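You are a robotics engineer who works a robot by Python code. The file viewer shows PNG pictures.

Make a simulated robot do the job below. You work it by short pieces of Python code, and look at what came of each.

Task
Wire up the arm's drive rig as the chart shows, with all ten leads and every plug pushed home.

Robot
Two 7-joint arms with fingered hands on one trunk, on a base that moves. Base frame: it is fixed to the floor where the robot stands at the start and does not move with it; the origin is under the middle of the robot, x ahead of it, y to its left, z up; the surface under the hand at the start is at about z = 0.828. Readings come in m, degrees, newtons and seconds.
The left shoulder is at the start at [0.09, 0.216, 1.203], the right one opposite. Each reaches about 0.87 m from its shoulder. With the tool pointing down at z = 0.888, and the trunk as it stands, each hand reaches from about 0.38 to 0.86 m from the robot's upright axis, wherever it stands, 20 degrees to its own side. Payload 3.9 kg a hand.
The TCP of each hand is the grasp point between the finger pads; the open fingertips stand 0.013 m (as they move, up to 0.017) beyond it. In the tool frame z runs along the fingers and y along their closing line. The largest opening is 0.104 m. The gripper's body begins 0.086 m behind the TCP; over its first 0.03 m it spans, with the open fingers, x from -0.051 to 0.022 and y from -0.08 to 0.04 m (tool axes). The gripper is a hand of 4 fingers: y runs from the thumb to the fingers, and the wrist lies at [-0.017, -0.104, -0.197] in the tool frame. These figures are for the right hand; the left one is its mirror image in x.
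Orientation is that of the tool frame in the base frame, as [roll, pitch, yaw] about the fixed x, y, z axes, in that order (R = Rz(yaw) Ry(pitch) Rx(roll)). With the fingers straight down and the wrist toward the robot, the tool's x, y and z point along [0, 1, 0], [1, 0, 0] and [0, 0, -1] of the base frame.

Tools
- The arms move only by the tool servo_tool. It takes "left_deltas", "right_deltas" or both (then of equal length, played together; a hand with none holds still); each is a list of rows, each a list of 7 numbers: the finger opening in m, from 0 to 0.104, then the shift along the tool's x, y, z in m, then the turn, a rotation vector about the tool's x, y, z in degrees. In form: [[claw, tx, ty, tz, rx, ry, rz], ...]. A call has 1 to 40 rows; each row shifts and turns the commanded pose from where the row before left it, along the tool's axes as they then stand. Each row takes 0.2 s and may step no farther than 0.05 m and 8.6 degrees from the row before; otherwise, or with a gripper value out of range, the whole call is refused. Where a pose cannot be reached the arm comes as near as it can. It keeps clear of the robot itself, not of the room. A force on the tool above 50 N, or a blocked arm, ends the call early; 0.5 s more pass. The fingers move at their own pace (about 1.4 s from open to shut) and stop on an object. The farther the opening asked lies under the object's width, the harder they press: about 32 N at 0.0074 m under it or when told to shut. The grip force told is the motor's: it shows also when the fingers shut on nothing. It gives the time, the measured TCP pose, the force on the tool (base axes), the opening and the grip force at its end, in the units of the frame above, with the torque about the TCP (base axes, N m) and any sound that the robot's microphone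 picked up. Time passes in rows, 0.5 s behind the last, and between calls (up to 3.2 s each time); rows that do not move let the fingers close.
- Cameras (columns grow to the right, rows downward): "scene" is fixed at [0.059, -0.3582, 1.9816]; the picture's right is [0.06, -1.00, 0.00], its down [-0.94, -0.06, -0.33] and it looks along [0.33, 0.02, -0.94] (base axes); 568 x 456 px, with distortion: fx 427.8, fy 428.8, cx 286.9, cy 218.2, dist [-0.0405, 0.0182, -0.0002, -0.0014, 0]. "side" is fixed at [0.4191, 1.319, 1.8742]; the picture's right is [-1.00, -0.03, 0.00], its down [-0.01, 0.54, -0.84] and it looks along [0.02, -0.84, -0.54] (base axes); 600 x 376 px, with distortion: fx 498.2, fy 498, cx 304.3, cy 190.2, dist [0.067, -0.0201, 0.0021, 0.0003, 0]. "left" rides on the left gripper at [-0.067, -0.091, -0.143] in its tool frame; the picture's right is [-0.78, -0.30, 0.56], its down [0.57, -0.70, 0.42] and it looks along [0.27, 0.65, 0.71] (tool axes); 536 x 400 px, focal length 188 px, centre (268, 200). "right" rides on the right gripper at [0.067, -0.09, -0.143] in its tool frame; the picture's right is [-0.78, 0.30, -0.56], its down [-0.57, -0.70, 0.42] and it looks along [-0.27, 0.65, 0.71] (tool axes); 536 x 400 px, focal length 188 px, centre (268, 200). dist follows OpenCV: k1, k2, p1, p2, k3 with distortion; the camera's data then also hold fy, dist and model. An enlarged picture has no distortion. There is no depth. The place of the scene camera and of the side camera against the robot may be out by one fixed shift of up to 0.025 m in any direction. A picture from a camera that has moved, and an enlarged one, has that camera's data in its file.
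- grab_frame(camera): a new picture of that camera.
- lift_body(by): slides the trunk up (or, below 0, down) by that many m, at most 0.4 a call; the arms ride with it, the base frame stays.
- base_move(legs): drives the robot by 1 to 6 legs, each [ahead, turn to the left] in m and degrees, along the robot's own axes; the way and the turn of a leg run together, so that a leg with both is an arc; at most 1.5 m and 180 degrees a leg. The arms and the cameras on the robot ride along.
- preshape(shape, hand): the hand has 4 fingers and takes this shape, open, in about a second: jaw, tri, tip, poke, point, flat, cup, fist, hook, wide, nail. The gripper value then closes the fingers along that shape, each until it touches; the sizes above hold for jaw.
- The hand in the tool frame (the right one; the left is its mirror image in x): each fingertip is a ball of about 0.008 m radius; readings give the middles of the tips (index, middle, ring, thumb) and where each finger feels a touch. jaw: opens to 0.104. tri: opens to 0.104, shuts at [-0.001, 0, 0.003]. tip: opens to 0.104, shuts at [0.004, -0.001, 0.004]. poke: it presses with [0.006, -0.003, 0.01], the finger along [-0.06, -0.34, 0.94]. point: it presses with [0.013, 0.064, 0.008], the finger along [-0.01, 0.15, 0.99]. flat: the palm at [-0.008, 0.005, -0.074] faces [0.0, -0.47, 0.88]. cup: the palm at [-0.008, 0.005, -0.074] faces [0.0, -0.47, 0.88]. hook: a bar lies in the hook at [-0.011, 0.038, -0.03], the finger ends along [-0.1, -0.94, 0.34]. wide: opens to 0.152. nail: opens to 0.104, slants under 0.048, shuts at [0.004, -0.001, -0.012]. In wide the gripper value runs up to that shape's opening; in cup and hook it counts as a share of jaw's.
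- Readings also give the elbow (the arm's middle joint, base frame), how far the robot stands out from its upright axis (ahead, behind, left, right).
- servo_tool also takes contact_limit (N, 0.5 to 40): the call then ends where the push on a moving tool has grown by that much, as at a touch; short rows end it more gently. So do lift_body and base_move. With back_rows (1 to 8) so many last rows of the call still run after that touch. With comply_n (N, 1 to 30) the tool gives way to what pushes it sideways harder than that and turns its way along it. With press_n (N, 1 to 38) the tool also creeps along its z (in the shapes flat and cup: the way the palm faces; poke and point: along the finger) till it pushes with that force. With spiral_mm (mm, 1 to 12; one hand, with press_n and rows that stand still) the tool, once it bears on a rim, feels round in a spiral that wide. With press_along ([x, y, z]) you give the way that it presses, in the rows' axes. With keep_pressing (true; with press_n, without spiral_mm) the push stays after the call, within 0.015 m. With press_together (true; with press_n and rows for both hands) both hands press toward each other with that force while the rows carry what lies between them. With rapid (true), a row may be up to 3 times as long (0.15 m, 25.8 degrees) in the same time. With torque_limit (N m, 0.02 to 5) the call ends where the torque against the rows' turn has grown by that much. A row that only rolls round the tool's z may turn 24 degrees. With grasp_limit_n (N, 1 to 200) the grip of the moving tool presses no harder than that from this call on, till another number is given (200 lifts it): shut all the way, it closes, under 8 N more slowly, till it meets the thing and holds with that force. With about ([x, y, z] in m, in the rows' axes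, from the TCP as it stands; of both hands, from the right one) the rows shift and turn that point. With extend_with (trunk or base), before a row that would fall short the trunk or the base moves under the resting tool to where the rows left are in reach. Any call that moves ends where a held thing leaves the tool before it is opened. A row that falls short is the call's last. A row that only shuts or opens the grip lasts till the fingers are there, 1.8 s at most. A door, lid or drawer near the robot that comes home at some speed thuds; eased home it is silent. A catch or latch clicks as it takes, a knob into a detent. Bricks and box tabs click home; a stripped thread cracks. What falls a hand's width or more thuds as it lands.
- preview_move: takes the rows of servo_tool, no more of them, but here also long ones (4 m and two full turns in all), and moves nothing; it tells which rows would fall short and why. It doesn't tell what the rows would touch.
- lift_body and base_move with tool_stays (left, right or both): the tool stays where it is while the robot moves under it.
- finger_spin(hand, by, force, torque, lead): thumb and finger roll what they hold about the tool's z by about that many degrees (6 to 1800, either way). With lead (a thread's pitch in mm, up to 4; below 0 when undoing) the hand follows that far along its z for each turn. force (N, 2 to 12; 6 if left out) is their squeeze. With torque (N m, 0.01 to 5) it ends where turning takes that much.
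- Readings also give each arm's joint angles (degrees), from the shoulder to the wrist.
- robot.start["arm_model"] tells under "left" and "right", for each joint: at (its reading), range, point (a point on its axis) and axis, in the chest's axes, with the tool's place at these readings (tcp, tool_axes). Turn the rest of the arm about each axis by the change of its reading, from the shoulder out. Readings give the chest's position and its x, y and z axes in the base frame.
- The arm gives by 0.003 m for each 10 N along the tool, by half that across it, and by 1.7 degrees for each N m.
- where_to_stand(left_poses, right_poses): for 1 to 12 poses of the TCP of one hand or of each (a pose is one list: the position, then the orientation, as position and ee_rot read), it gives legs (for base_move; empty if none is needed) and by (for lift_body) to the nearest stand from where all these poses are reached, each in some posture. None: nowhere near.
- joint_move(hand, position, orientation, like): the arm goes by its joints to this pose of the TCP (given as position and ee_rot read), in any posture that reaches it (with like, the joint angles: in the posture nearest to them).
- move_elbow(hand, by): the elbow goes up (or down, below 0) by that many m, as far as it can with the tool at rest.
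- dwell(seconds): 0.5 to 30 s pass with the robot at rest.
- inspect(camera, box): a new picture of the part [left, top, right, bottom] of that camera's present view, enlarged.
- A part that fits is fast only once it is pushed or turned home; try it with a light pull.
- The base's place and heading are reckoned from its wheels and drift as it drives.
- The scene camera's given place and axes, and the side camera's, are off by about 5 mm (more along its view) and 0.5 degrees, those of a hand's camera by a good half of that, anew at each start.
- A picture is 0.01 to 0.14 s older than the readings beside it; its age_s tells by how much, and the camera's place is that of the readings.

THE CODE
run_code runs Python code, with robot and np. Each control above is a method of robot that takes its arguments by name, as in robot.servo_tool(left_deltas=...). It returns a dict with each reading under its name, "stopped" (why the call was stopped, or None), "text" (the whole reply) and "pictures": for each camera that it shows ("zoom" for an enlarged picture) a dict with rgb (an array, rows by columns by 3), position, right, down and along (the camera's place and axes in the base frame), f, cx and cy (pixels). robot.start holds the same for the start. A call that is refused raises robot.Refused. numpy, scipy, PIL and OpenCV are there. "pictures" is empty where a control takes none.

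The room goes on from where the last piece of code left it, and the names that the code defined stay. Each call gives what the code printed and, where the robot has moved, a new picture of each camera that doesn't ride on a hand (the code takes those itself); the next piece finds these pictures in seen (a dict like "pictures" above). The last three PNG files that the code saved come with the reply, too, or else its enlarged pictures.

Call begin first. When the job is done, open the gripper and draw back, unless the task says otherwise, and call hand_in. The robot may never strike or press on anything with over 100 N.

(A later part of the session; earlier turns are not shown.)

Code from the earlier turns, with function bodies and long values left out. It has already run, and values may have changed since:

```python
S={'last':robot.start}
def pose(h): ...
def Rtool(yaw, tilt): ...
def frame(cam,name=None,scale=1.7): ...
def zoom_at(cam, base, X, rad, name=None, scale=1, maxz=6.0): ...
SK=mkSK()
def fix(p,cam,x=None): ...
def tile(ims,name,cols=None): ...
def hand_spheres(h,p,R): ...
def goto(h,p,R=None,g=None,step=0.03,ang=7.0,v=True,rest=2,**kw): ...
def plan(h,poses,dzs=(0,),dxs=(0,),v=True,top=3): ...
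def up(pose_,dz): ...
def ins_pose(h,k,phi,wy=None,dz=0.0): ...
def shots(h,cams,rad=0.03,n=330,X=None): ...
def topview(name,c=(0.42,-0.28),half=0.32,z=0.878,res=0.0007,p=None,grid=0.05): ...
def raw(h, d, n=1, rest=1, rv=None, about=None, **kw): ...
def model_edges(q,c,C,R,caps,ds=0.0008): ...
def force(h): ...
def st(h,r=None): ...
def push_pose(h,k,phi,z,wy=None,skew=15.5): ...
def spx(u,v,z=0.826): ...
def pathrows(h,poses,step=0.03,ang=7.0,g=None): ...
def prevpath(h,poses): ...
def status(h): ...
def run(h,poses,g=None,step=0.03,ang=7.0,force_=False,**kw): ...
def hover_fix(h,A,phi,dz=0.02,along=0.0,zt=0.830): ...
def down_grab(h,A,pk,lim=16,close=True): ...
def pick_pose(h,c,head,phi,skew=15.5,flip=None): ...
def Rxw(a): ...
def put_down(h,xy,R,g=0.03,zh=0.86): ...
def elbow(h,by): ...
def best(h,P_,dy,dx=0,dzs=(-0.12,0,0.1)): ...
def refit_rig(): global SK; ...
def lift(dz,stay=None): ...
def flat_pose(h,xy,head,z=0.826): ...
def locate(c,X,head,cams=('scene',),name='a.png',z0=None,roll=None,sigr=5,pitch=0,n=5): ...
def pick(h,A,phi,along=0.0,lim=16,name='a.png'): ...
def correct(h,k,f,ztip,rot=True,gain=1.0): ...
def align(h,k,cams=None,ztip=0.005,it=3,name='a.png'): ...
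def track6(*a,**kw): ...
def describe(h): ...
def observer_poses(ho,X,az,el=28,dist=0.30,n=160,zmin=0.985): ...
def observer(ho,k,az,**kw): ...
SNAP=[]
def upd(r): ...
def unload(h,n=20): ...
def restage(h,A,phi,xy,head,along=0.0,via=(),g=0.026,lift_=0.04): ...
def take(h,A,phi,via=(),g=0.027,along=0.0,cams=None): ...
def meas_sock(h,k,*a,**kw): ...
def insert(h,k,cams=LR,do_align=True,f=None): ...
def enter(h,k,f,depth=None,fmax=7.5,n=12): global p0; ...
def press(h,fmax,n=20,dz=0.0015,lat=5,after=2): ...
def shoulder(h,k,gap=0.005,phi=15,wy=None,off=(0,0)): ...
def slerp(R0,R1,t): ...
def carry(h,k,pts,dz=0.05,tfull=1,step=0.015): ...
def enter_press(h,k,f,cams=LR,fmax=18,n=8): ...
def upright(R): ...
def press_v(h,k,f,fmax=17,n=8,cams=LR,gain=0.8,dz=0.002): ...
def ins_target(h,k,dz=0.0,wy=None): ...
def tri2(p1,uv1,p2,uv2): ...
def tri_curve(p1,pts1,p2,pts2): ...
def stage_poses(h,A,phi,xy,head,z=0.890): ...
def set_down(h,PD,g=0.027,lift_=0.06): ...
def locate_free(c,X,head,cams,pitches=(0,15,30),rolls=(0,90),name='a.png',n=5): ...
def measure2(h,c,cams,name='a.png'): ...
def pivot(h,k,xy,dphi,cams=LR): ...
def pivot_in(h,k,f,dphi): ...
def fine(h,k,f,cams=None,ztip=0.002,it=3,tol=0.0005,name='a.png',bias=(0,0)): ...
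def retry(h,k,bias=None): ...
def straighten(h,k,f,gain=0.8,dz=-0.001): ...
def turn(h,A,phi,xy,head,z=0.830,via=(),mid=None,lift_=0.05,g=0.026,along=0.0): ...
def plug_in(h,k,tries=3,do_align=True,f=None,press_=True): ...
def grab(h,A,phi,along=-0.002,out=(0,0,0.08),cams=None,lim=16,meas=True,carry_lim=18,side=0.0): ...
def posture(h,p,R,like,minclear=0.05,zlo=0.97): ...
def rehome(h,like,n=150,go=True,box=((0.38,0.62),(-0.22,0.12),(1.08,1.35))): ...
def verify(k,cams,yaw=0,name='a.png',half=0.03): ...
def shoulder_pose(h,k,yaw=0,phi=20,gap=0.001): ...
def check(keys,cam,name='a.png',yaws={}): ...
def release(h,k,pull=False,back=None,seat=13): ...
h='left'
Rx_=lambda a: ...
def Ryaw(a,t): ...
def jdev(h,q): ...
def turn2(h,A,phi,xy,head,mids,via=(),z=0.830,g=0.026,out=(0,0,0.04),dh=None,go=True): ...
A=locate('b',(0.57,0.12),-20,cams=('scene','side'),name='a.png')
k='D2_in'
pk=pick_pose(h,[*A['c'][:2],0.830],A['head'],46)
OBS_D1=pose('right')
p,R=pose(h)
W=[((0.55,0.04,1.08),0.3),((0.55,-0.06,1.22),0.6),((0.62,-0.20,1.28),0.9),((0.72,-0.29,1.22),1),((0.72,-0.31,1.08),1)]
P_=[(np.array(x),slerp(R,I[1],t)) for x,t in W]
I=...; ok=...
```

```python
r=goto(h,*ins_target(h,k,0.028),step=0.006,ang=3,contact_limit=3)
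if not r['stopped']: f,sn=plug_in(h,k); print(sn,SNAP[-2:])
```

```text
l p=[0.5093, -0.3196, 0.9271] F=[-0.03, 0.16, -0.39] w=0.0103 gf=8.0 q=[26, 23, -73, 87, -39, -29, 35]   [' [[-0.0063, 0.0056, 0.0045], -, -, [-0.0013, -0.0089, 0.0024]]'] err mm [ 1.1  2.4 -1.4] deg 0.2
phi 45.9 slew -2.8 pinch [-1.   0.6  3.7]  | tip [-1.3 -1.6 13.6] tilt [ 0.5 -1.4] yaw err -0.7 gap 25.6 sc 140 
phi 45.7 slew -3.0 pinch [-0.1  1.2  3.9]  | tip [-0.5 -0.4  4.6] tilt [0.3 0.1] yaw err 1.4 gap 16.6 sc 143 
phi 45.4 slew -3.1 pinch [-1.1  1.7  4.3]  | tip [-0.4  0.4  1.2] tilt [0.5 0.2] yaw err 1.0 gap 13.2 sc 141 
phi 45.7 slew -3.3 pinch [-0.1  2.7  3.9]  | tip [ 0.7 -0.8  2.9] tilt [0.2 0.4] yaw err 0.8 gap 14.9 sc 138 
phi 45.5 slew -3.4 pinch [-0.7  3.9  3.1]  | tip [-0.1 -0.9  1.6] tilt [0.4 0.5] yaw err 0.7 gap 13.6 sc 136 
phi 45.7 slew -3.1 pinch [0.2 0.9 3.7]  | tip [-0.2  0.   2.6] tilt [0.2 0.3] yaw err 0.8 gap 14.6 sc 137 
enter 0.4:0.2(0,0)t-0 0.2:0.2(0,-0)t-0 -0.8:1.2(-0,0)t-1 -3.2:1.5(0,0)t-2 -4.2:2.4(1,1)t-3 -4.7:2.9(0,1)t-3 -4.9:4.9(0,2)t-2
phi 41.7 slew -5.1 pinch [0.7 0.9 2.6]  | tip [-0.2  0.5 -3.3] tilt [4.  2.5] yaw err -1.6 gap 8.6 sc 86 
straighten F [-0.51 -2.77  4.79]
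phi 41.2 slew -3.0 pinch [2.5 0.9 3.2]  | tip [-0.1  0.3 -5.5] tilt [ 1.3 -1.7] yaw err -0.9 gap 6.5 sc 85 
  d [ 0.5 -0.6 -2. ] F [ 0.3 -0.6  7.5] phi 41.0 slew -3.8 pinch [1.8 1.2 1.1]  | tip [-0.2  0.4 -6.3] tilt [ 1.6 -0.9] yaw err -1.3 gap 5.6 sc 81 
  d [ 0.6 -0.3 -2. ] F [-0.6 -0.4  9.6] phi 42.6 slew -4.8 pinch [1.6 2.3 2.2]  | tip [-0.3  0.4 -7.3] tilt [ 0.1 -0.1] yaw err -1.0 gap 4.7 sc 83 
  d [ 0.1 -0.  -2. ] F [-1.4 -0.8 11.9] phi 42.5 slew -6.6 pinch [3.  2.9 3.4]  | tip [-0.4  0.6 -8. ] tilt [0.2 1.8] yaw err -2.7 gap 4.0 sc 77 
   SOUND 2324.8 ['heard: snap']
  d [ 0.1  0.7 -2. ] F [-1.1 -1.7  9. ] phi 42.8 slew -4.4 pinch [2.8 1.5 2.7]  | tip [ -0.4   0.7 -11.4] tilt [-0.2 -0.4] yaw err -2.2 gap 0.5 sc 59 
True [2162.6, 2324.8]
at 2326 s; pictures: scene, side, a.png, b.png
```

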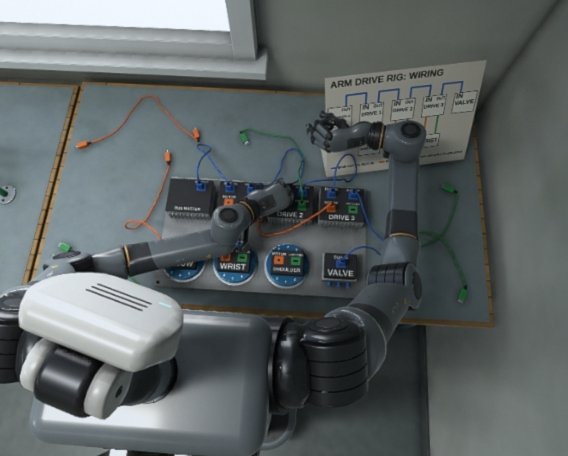

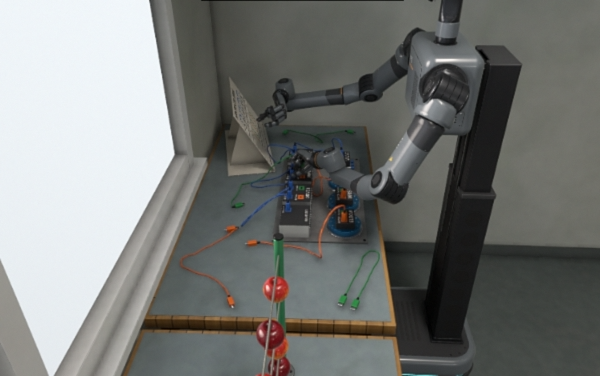

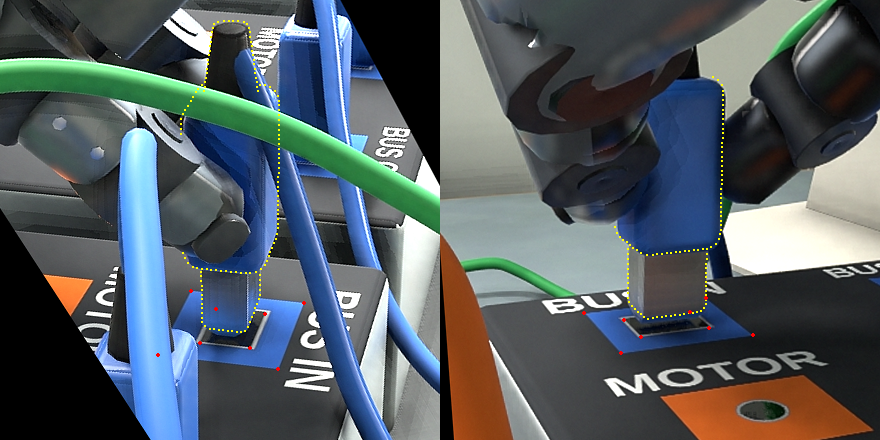

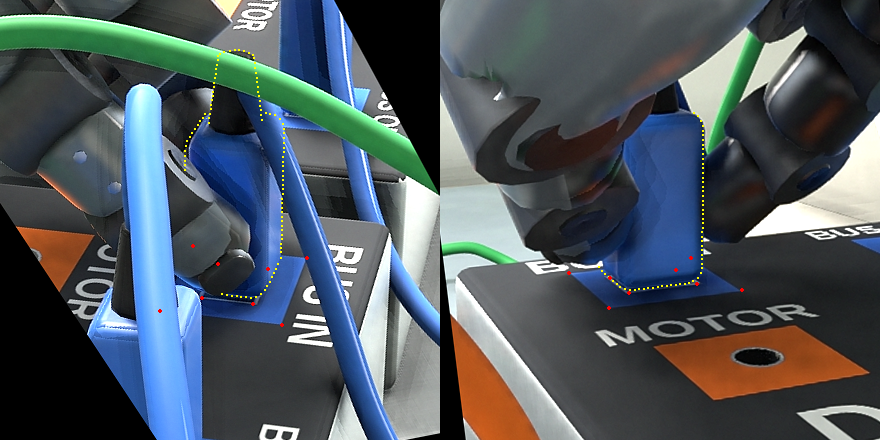

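```python
ok=release(h,k,back=[-0.01,0.02,0.08]); print(ok)
tile(shots(h,['side','scene','right','left'],rad=0.07,n=400,X=SK[k]+[0,0.0,0.04]),'b.png',cols=2)
if ok:
    p,R=pose(h); run(h,[(np.array([0.52,-0.20,1.10]),slerp(R,Rtool(0,0),0.4)),(np.array([0.52,0.14,1.10]),Rtool(30,0)@Rx_(-20))])
    b_=fix(frame('scene'),'scene'); z_=fix(zoom_at('scene',b_,[0.55,-0.12,0.84],0.27),'scene')
    topview('a.png',(0.55,-0.12),0.28,0.822,0.0006,p=z_)
```

```text
press -0.5:10(-1,-1) -0.7:13(-3,0)
done: 12 None
True
preview: every row is in reach
l p=[0.5186, 0.1404, 1.1004] F=[-0.06, 0.47, -0.14] w=0.0294 gf=0.2 q=[-3, 55, -19, 130, -5, -80, 75]    err mm [-1.4  0.4  0.4] deg 0.4
   margin 13 clear 0.296 palm-pole elbow [0.0871, 0.2576, 1.1798]
at 2344 s; pictures: scene, side, b.png, a.png
```

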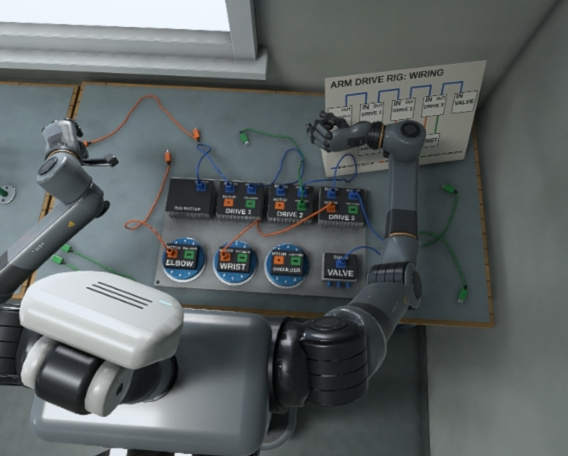

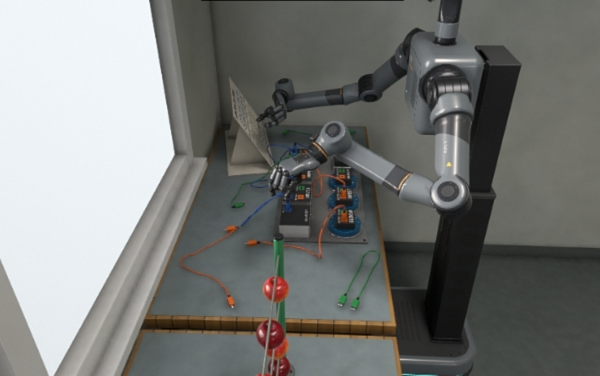

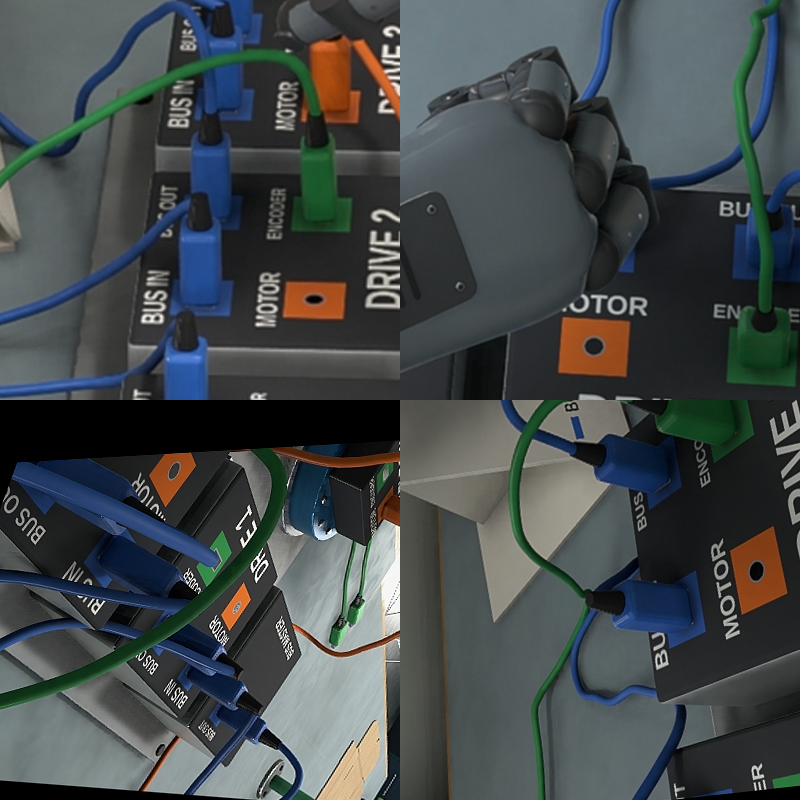

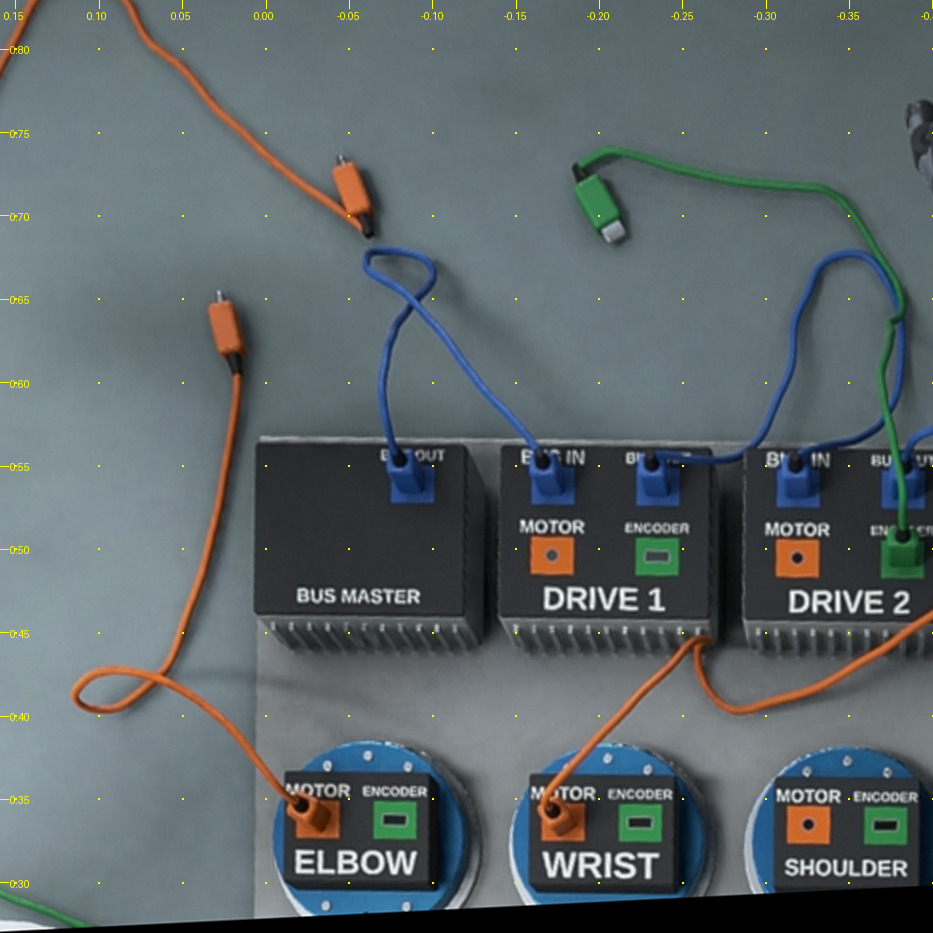

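```python
A=locate('o',(0.632,0.024),12,cams=('scene','side'),name='a.png'); A['col']='o'
for phi,xy,hd in ((75,(0.60,0.15),0),(-85,(0.60,0.15),5)):
    pk,PD=stage_poses(h,A,phi,xy,hd,0.830); print(phi,[(np.round(x,3).tolist(),n) for x,r,n in hand_spheres(h,*pk)])
    c_=plan(h,[up(pk,0.1),pk,up(pk,0.06),up(PD,0.06),PD],dzs=(0,-0.06,-0.12),top=3); prevpath(h,[up(pk,0.15),pk,up(pk,0.06),up(PD,0.06),PD])
for hd in (0,15):
    pk=pick_pose(h,[0.60,0.15,0.83],hd,47); print(hd,[(np.round(x,3).tolist(),n) for x,r,n in hand_spheres(h,*pk)]); c_=plan(h,[up(pk,0.1),pk],dzs=(0,-0.06),top=2)
```

```text
roll 0 score 152; -> o [0.629  0.0219 0.8254] head 13.2 pitch -0.7 bank 2.3 roll 0 ['scene', 'side'] off [ 0.1  0.   0.6 -0.1]
75 [([0.605, -0.056, 0.972], 'wrist'), ([0.688, -0.038, 0.993], 'cam'), ([0.597, -0.012, 0.937], 'palm'), ([0.583, 0.025, 0.916], 'palm')]
  dz -0.06 dx 0 margin 26 q0 [  84   34 -105   53  -97   89  -18] q1 [  72   48 -106   61 -111   70  -27] clear 0.036 palm-drives body 0.178
  dz -0.12 dx 0 margin 26 q0 [  98   36 -121   60  -80   86  -19] q1 [  81   54 -111   71 -107   73  -27] clear 0.036 palm-drives body 0.195
  dz -0.06 dx 0 margin 10 q0 [  42  -13    9   55  -47 -105  130] q1 [ 24  -3   8  63 -41 -85 115] clear 0.036 palm-drives body 0.032
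preview: every row is in reach
-85 [([0.603, 0.089, 0.977], 'wrist'), ([0.518, 0.07, 0.968], 'cam'), ([0.624, 0.047, 0.944], 'palm'), ([0.644, 0.012, 0.926], 'palm')]
  dz 0 dx 0 margin 41 q0 [ 33  47 -39  80  80 -51 -45] q1 [ 36  39 -30  43  96 -61 -91] clear 0.077 palm-table body 0.172
  dz 0 dx 0 margin 38 q0 [ 26  18  -3  77  50 -75 -57] q1 [ 34  29  -4  41  70 -70 -93] clear 0.077 palm-table body 0.107
  dz -0.06 dx 0 margin 38 q0 [ 53  62 -72  67 -55  40 109] q1 [ 41  54 -65  40 -42  55  72] clear 0.077 palm-table body 0.218
preview: every row is in reach
0 [([0.497, 0.079, 0.936], 'wrist'), ([0.563, 0.078, 0.994], 'cam'), ([0.515, 0.125, 0.906], 'palm'), ([0.521, 0.164, 0.884], 'palm')]
  dz -0.06 dx 0 margin 29 q0 [  7  10 -10  95 -32 -81 134] q1 [  6   7 -10  78 -38 -67 143] clear 0.036 palm-table body 0.057
  dz 0 dx 0 margin 23 q0 [  6   3  -5  85 -40 -70 135] q1 [  8   3  -5  64 -46 -57 149] clear 0.036 palm-table body 0.039
15 [([0.519, 0.055, 0.936], 'wrist'), ([0.583, 0.071, 0.994], 'cam'), ([0.525, 0.104, 0.906], 'palm'), ([0.52, 0.143, 0.884], 'palm')]
  dz 0 dx 0 margin 34 q0 [  75   50 -109   77 -127   74   18] q1 [  64   37 -109   56 -130   66   18] clear 0.036 palm-table body 0.199
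  dz -0.06 dx 0 margin 35 q0 [  81   57 -108   86 -125   79   15] q1 [  70   45 -109   70 -129   72   18] clear 0.036 palm-table body 0.221
at 2344 s; pictures: scene, side, a.png
```

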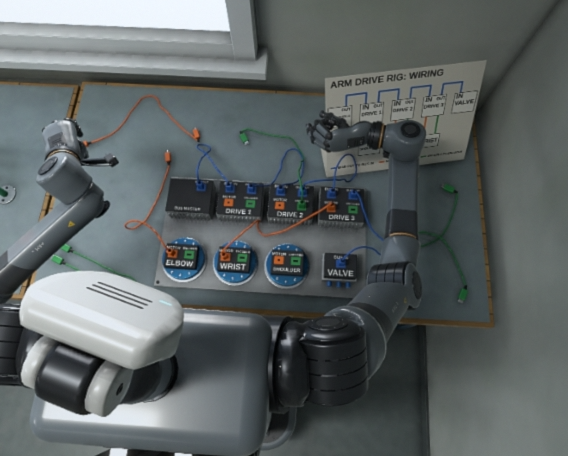

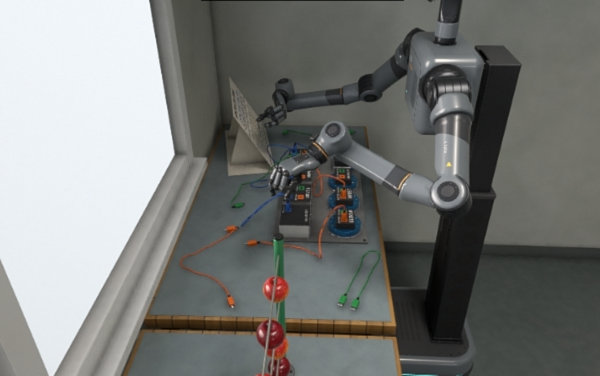

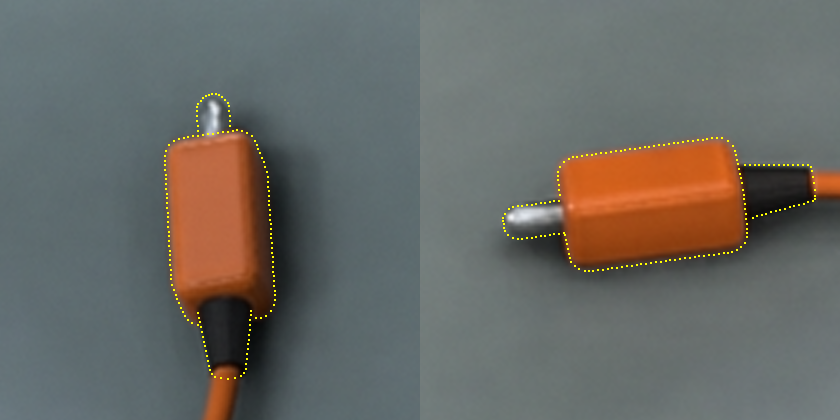

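```python
pk,PD=stage_poses(h,A,-85,(0.595,0.14),-10,0.830)
ok=turn(h,A,-85,(0.595,0.14),-10,via=[(np.array([0.60,0.08,1.05]),slerp(pose(h)[1],pk[1],0.6)),up(pk,0.14)],g=0.026); print(ok)
p,R=pose(h)
if ok:
    run(h,[(p+[0,0,0.06],R),(np.array([0.60,-0.05,1.08]),Rtool(0,0)@Rx_(15))])
    b_=fix(frame('scene'),'scene'); z_=fix(zoom_at('scene',b_,[0.5,0.05,0.84],0.2),'scene')
    topview('b.png',(0.5,0.05),0.2,0.822,0.0005,p=z_)
```

```text
preview: left hand would fall short: row 11 (row 11: the arm is stretched; short by 0.007 m and 0.0 degrees; the last pose is in reach with the trunk moved by -0.15 m; with extend_with the robot looks for a place from which the rows are in reach)
False
at 2344 s; pictures: scene, side
```

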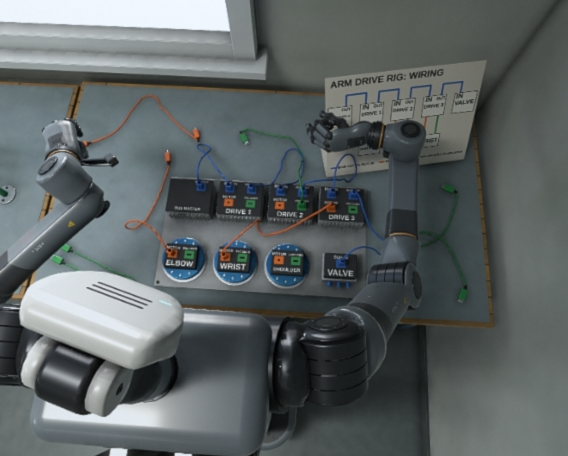

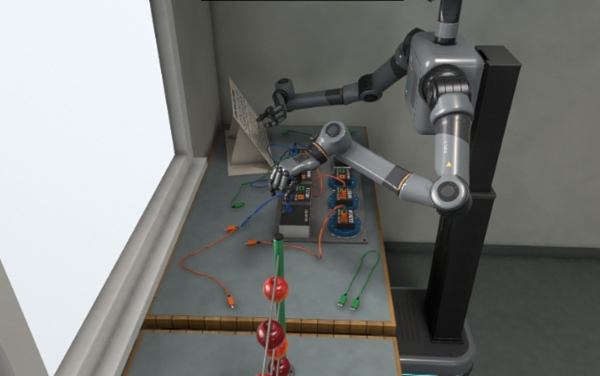

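```python
lift(-0.05,'both')
ok=turn(h,A,-85,(0.595,0.14),-10,via=[(np.array([0.60,0.08,1.05]),slerp(pose(h)[1],pk[1],0.6)),up(pk,0.14)],g=0.026); print(ok)
p,R=pose(h)
if ok:
    run(h,[(p+[0,0,0.06],R),(np.array([0.60,-0.05,1.08]),Rtool(0,0)@Rx_(15))])
    b_=fix(frame('scene'),'scene'); z_=fix(zoom_at('scene',b_,[0.5,0.05,0.84],0.2),'scene')
    topview('b.png',(0.5,0.05),0.2,0.822,0.0005,p=z_)
```

```text
chest z 1.3048 L [0.519, 0.1407, 1.1014] R [0.6259, -0.4051, 1.0719] None
preview: every row is in reach
preview: every row is in reach
l p=[0.6328, 0.0227, 0.9033] F=[0.46, -0.09, -0.15] w=0.0259 gf=0.1 q=[34, 49, -40, 82, 82, -50, -42]    err mm [ 0.4 -0.7 -1.1] deg 0.3
   margin 61 clear 0.125 palm-sill elbow [0.2488, 0.2115, 1.1616]
hand camera sees plug shifted by [1.2 0.9 0. ] score 71
settled err mm [0.1 0.4 0.3]
l p=[0.6334, 0.0245, 0.8346] F=[0.0, -0.3, 1.5] w=0.0257 gf=0.1 q=[34, 42, -42, 70, 83, -46, -51] STOP stopped in row 12 (left hand): the force on the tool changed by as much as was asked; the   [' [-, -, -, [-0.0034, -0.0263, 0.0127]]'] err mm [0.1 0.5 6.6] deg 0.1
tips [0.8309 0.8307]
[-0.0082, 0.0092, 0.0041] [0.0031, -0.0129, 0.0018]
l p=[0.6336, 0.0238, 0.883] F=[-0.3, 0.0, 0.0] w=0.0068 gf=16.2 q=[34, 47, -40, 79, 81, -49, -44]   [' [[-0.006, 0.0048, 0.0039], -, -, [-0.0011, -0.0091, 0.0033]]'] err mm [ 0.5 -0.7 -0.4] deg 0.0
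preview: every row is in reach
l p=[0.5979, 0.1394, 0.8624] F=[0.03, 0.05, -0.18] w=0.0061 gf=18.2 q=[37, 47, -33, 56, 100, -72, -91]   [' [[-0.0058, 0.005, 0.0035], -, -, [-0.0013, -0.0098, 0.0037]]'] err mm [-0.8 -0.6 -1.6] deg 0.5
   margin 42 clear 0.105 palm-table elbow [0.2581, 0.2029, 1.1689]
l p=[0.5996, 0.1398, 0.8335] F=[0.5, -0.7, 0.6] w=0.0062 gf=18.2 q=[39, 43, -33, 48, 98, -72, -96] STOP stopped in row 9 (left hand): the force on the tool changed by as much as was asked; the c  [' [[-0.0061, 0.0049, 0.0042], -, -, [-0.0005, -0.0083, 0.003]]'] err mm [ 0.9 -0.2 11.5] deg 0.4
True
preview: every row is in reach
l p=[0.601, -0.0487, 1.082] F=[-0.27, 0.36, 0.26] w=0.0286 gf=0.1 q=[51, 50, -45, 105, 54, -89, 55]    err mm [1.  1.3 2. ] deg 0.5
   margin 26 clear 0.170 palm-sill elbow [0.2947, 0.1964, 1.218]
at 2381 s; pictures: scene, side, b.png
```

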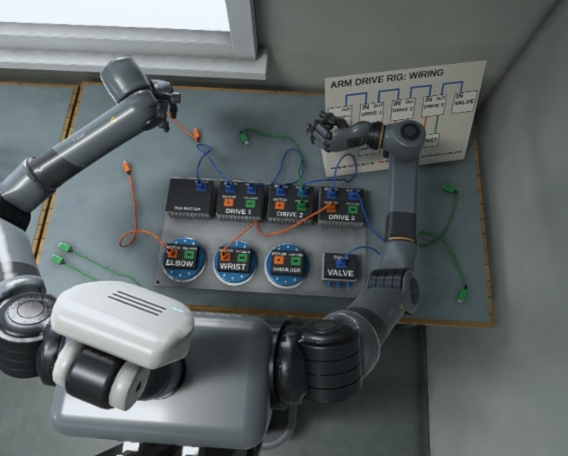

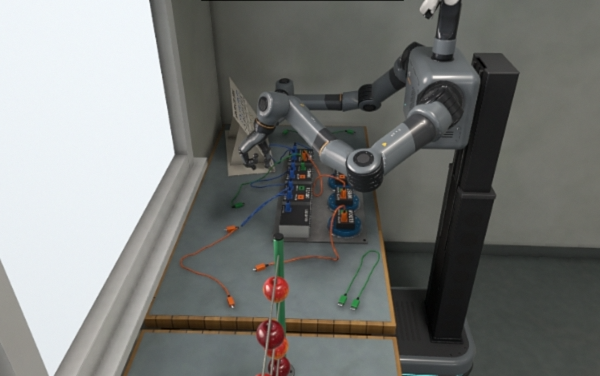

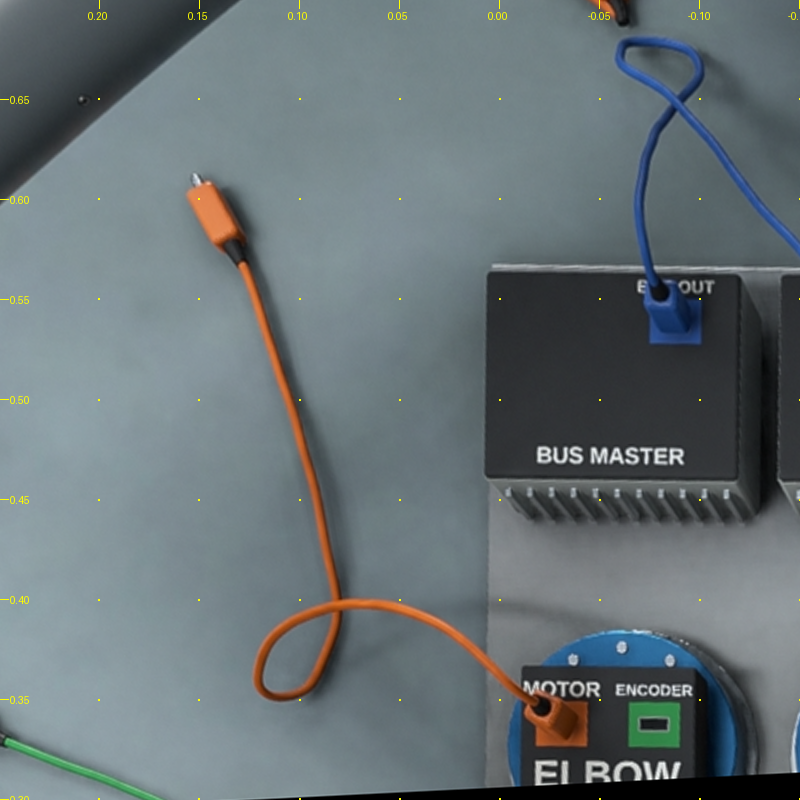

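```python
A=locate('o',(0.592,0.142),29,cams=('scene','side'),name='a.png'); A['col']='o'; k='D2_mot'
pk=pick_pose(h,[*A['c'][:2],0.830],A['head'],47); I=ins_pose(h,k,47)
print([(np.round(x,3).tolist(),n) for x,r,n in hand_spheres(h,*pk)])
path=[up(pk,0.12),pk,up(pk,0.08),(np.array([0.56,0.07,1.05]),slerp(pk[1],I[1],0.4)),(np.array([0.50,-0.12,1.12]),slerp(pk[1],I[1],0.8)),up(I,0.1),I]
c_=plan(h,path,dzs=(0,0.05,0.1),top=6); print('pick only'); c2=plan(h,path[:3],dzs=(0,0.05),top=5); prevpath(h,[(np.array([0.59,0.08,1.05]),slerp(pose(h)[1],pk[1],0.6))]+path)
```

```text
roll 0 score 155; -> o [0.5891 0.1396 0.826 ] head 28.7 pitch 0.6 bank 1.6 roll 0 ['scene', 'side'] off [ 0.  -0.   0.1  0.3]
[([0.533, 0.028, 0.936], 'wrist'), ([0.591, 0.058, 0.994], 'cam'), ([0.527, 0.077, 0.906], 'palm'), ([0.513, 0.113, 0.884], 'palm')]
  dz 0.1 dx 0 margin 10 q0 [  66   44 -109   83   53  -85 -139] q1 [ -1   3 -50  74 -49 -10   4] clear 0.024 wrist-drives body 0.030
  dz 0.05 dx 0 margin 6 q0 [  73   50 -111   92   57  -87 -138] q1 [ 12  17 -65  86 -42 -25  17] clear 0.024 wrist-drives body 0.051
  dz 0 dx 0 margin 4 q0 [  80   54 -113   99   61  -89 -139] q1 [ 25  25 -76  97 -33 -36  24] clear 0.024 wrist-drives body 0.079
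  dz 0 dx 0 margin -1 q0 [  83   51 -110   79 -114   86   22] q1 [  -1    6  -36   99 -161   30  119] clear 0.024 wrist-drives body 0.120
  dz 0 dx 0 margin -1 q0 [ 20 -10   5  78 -57 -93 149] q1 [  22  -20  -15  135  -85 -112  169] clear 0.024 wrist-drives body 0.002
  dz 0.05 dx 0 margin -1 q0 [  76   46 -107   72 -118   83   23] q1 [  -2    4  -35   89 -160   21  109] clear 0.024 wrist-drives body 0.144
pick only
  dz 0.05 dx 0 margin 33 q0 [  78   46 -110   72 -116   82   23] q1 [  73   41 -109   65 -118   80   23] clear 0.024 wrist-drives body 0.183
  dz 0 dx 0 margin 30 q0 [  83   51 -110   79 -114   85   22] q1 [  79   47 -109   73 -116   83   23] clear 0.024 wrist-drives body 0.205
  dz 0.05 dx 0 margin 28 q0 [  73   49 -112   92   58  -87 -138] q1 [  67   45 -110   85   54  -85 -139] clear 0.024 wrist-drives body 0.187
  dz 0 dx 0 margin 22 q0 [  74   56 -105   99   57  -93 -141] q1 [  71   51 -108   93   56  -89 -140] clear 0.024 wrist-drives body 0.209
  dz 0.05 dx 0 margin 14 q0 [ 17  -9  14  90 123  89 -45] q1 [ 17  -9  15  84 123  85 -40] clear 0.024 wrist-drives body 0.003
preview: left hand would fall short: row 14, 15, 16, 17, 18, 19, 20, 21, 22, 23 (row 14: the arm would meet the robot's body; short by 0.023 m and 9.0 degrees; another posture of the arm reaches the last pose; with extend_with the robot looks for a place from which the rows are in reach)
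at 2381 s; pictures: scene, side, a.png
```

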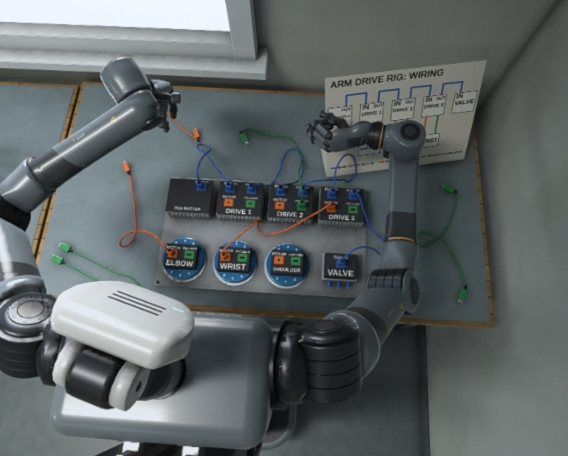

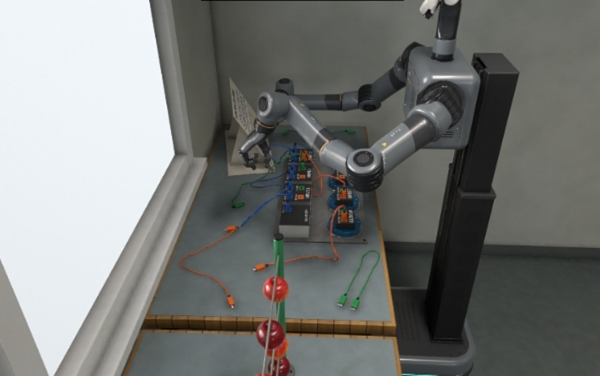

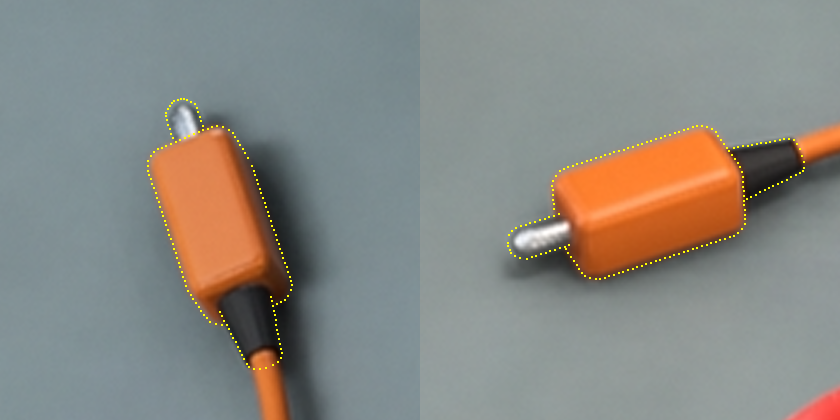

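```python
lift(0.07,'right')
ok=False
for P_ in [up(pk,0.25),(np.array([0.58,0.12,1.08]),pk[1]),(np.array([0.58,0.10,1.05]),pk[1])]:
    try: ok=posture(h,P_[0],P_[1],[70,50,-110,100,57,-87,-138])
    except robot.Refused as e_: print(e_)
    if ok: break
if ok: prevpath(h,path)
```

```text
chest z 1.373 L [0.6001, -0.0496, 1.1513] R [0.6256, -0.404, 1.0709] None
[  86.   60. -111.  106.   64.  -94. -141.] e 0.0000 m 21 (np.float64(0.16166120475297718), 'tcp-sill') body 0.229 lo 1.080
l p=[0.584, 0.1353, 1.079] F=[0.3, 1.0, -0.3] w=0.0286 gf=0.2 q=[84, 60, -109, 106, 63, -94, -141]    elbow [0.3205, 0.1967, 1.4134]
   margin 21 clear 0.250 palm-drives elbow [0.3205, 0.1967, 1.4134]
preview: every row is in reach
at 2387 s; pictures: scene, side
```

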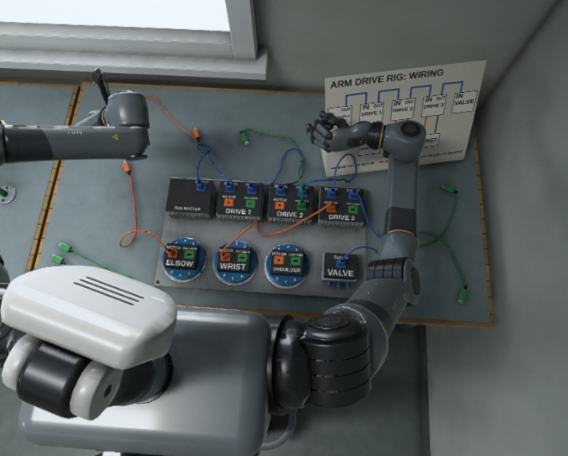

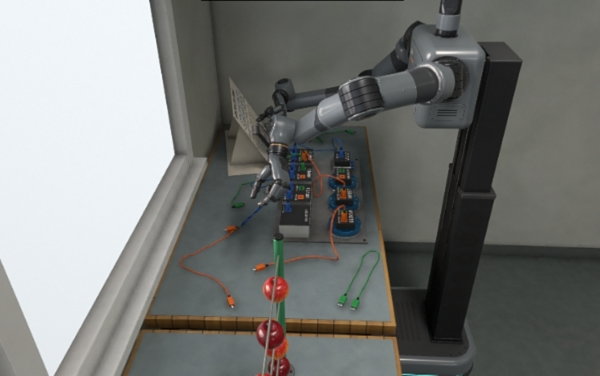

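```python
ok=run(h,[up(pk,0.07)],g=0.026,contact_limit=3,step=0.015)
if ok: ok=grab(h,A,47,along=-0.001,out=(-0.01,-0.01,0.09),cams=('left','side','scene')); print(ok)
print(S['last']['left_fingertips'])
```

```text
preview: every row is in reach
l p=[0.5858, 0.1352, 0.8991] F=[0.08, -0.36, -0.34] w=0.0265 gf=0.1 q=[67, 40, -114, 79, 56, -80, -137]    err mm [ 1.1 -1.2 -0.9] deg 0.3
   margin 32 clear 0.090 palm-drives elbow [0.3345, 0.1394, 1.3003]
hand camera sees plug shifted by [ 0.9 -0.7  0. ] score 37
settled err mm [ 0.3 -1.2  0.2]
l p=[0.5844, 0.1379, 0.8308] F=[1.2, -0.3, 2.1] w=0.0248 gf=0.0 q=[58, 29, -115, 59, 56, -74, -139] STOP stopped in row 14 (left hand): the force on the tool changed by as much as was asked; the   [' [[-0.0043, 0.0218, 0.0128], -, -, -]'] err mm [-0.   2.4  6.8] deg 0.6
tips [0.8296 0.8322]
[-0.0081, 0.0103, 0.0046] [0.0014, -0.0144, 0.0035]
l p=[0.5734, 0.1296, 0.9186] F=[-1.4, 0.0, -0.1] w=0.0067 gf=7.1 q=[67, 43, -112, 85, 55, -84, -135]   [' [[-0.0047, 0.0057, 0.0044], -, -, [-0.0004, -0.0098, 0.003]]'] err mm [-1.5  3.2  0. ] deg 0.2
phi 44.8 slew -4.5 pinch [-0.8  3.1  5.2] | axis [ 0.908  0.417 -0.04 ] width [-0.402  0.895  0.194] tip [0.6019 0.1416 0.9119]
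True
[[-0.0078, 0.0099, 0.0046], [0.0106, -0.0017, -0.0587], [0.0301, -0.0048, -0.0644], [0.0028, -0.0142, 0.003]]
at 2410 s; pictures: scene, side, a.png
```

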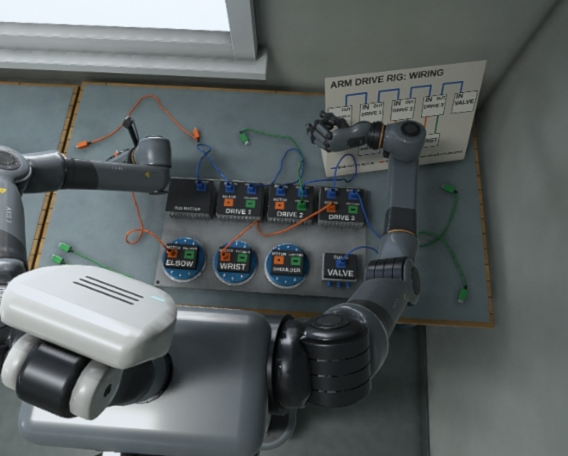

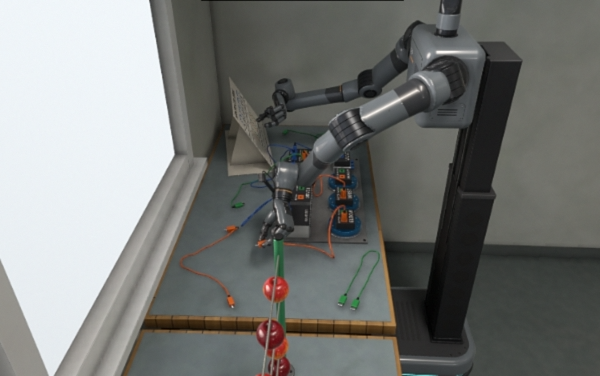

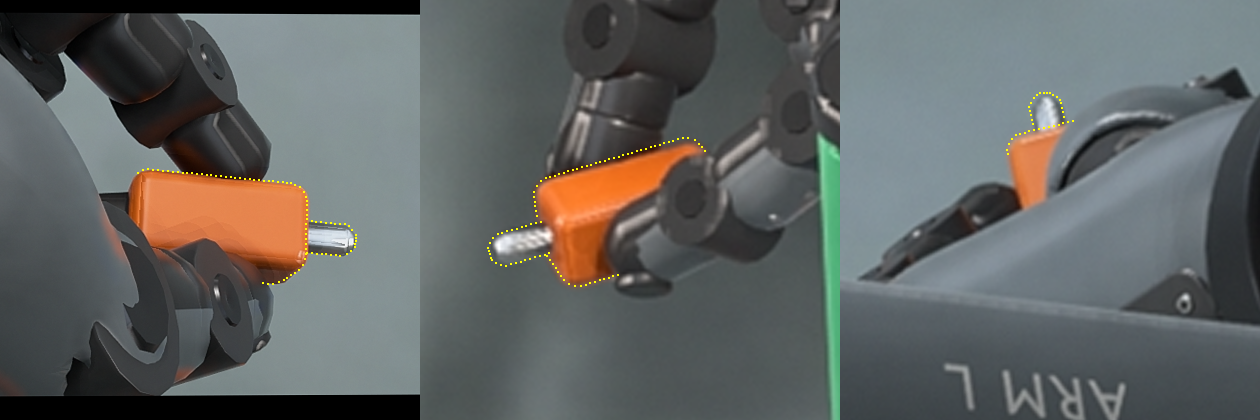

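```python
ok=carry(h,k,[(0.55,0.07,1.05),(0.50,-0.10,1.14),(0.48,-0.27,1.10)],dz=0.10,tfull=2.6,step=0.012); print(ok)
z2=zoom_at('side',fix(frame('side'),'side'),[0.42,-0.18,0.93],0.2,'b.png',2)
z2=zoom_at('scene',fix(frame('scene'),'scene'),[0.42,-0.18,0.9],0.2,'a.png',2)
```

```text
preview: every row is in reach
preview: every row is in reach
l p=[0.4692, -0.3227, 0.9987] F=[-0.17, 0.38, -0.48] w=0.0051 gf=8.3 q=[26, 23, -77, 100, -35, -49, 33]   [' [[-0.0053, 0.0047, 0.0046], -, -, [0.0005, -0.0089, 0.0022]]'] err mm [ 1.2  0.1 -0.4] deg 0.2
   margin 43 clear 0.132 cam-motors elbow [0.21, 0.1004, 1.1337]
True
at 2425 s; pictures: scene, side, b.png, a.png
```

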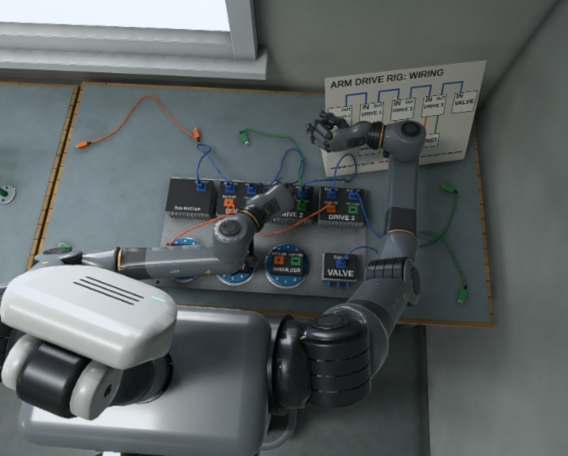

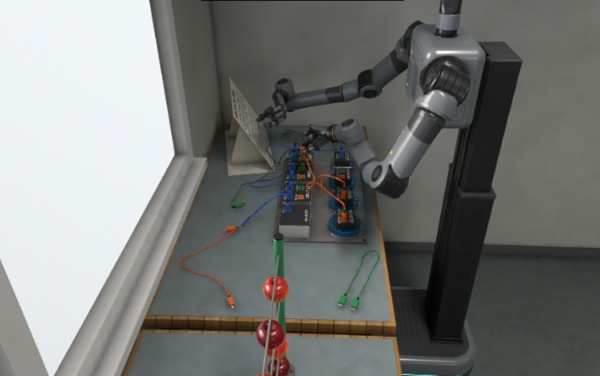

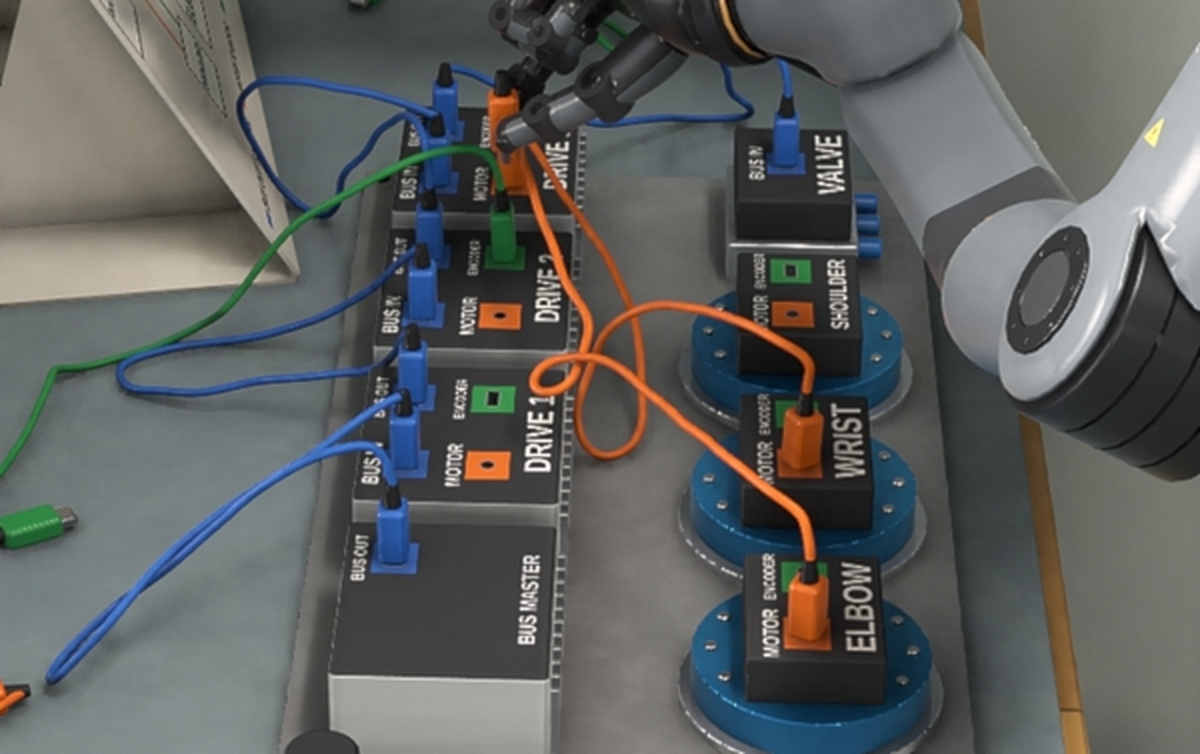

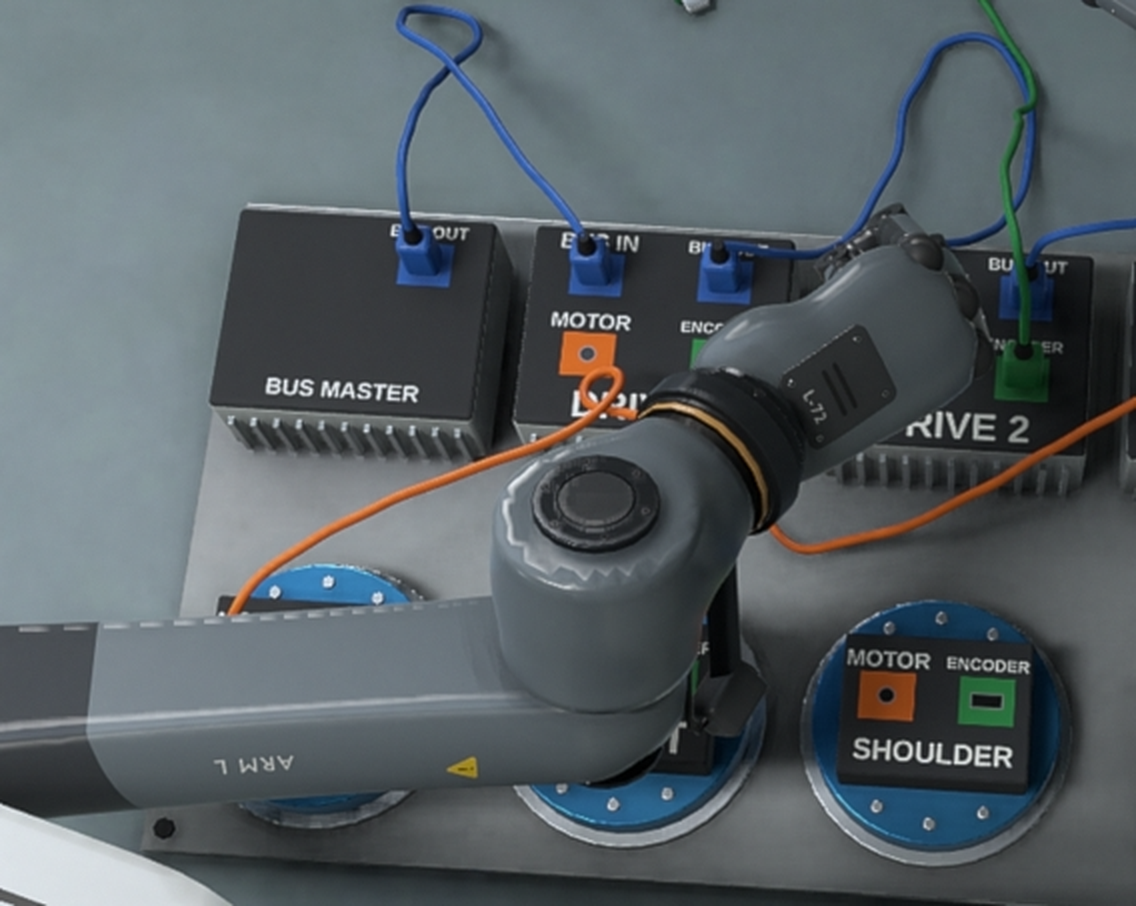

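```python
p,R=pose(h)
for X in ([0.44,-0.385,1.04],[0.44,-0.41,1.06]):
    print(np.linalg.norm(np.array(X)+[0,0,0.025]-SK['EL_mot']-[0,0,0.042]))
    ok=run(h,[(np.array(X),R)],step=0.005,contact_limit=1.5)
    if not ok: break
z2=zoom_at('side',fix(frame('side'),'side'),[0.42,-0.22,0.95],0.2,'b.png',2)
```

```text
0.3854731771756716
preview: every row is in reach
l p=[0.4396, -0.3846, 1.0395] F=[-0.66, 0.86, -0.4] w=0.005 gf=8.3 q=[28, 12, -79, 99, -32, -59, 28]   [' [[-0.0051, 0.0049, 0.0038], -, -, [-0.0004, -0.0084, 0.0021]]'] err mm [-0.4  0.4 -0.5] deg 0.1
   margin 35 clear 0.172 cam-motors elbow [0.2219, 0.0437, 1.1245]
0.41510097017675573
preview: every row is in reach
l p=[0.4419, -0.4084, 1.0599] F=[-0.7, 2.08, -0.59] w=0.004 gf=17.3 q=[30, 7, -78, 97, -29, -61, 26] STOP stopped in row 9 (left hand): the force on the tool changed by as much as was asked; the c  [' [[-0.004, 0.0033, 0.0038], -, -, [0.0044, -0.0087, 0.0033]]'] err mm [ 1.9  1.6 -0.1] deg 0.1
   margin 30 clear 0.190 upper-motors elbow [0.2266, 0.018, 1.1294]
at 2434 s; pictures: scene, side, b.png
```

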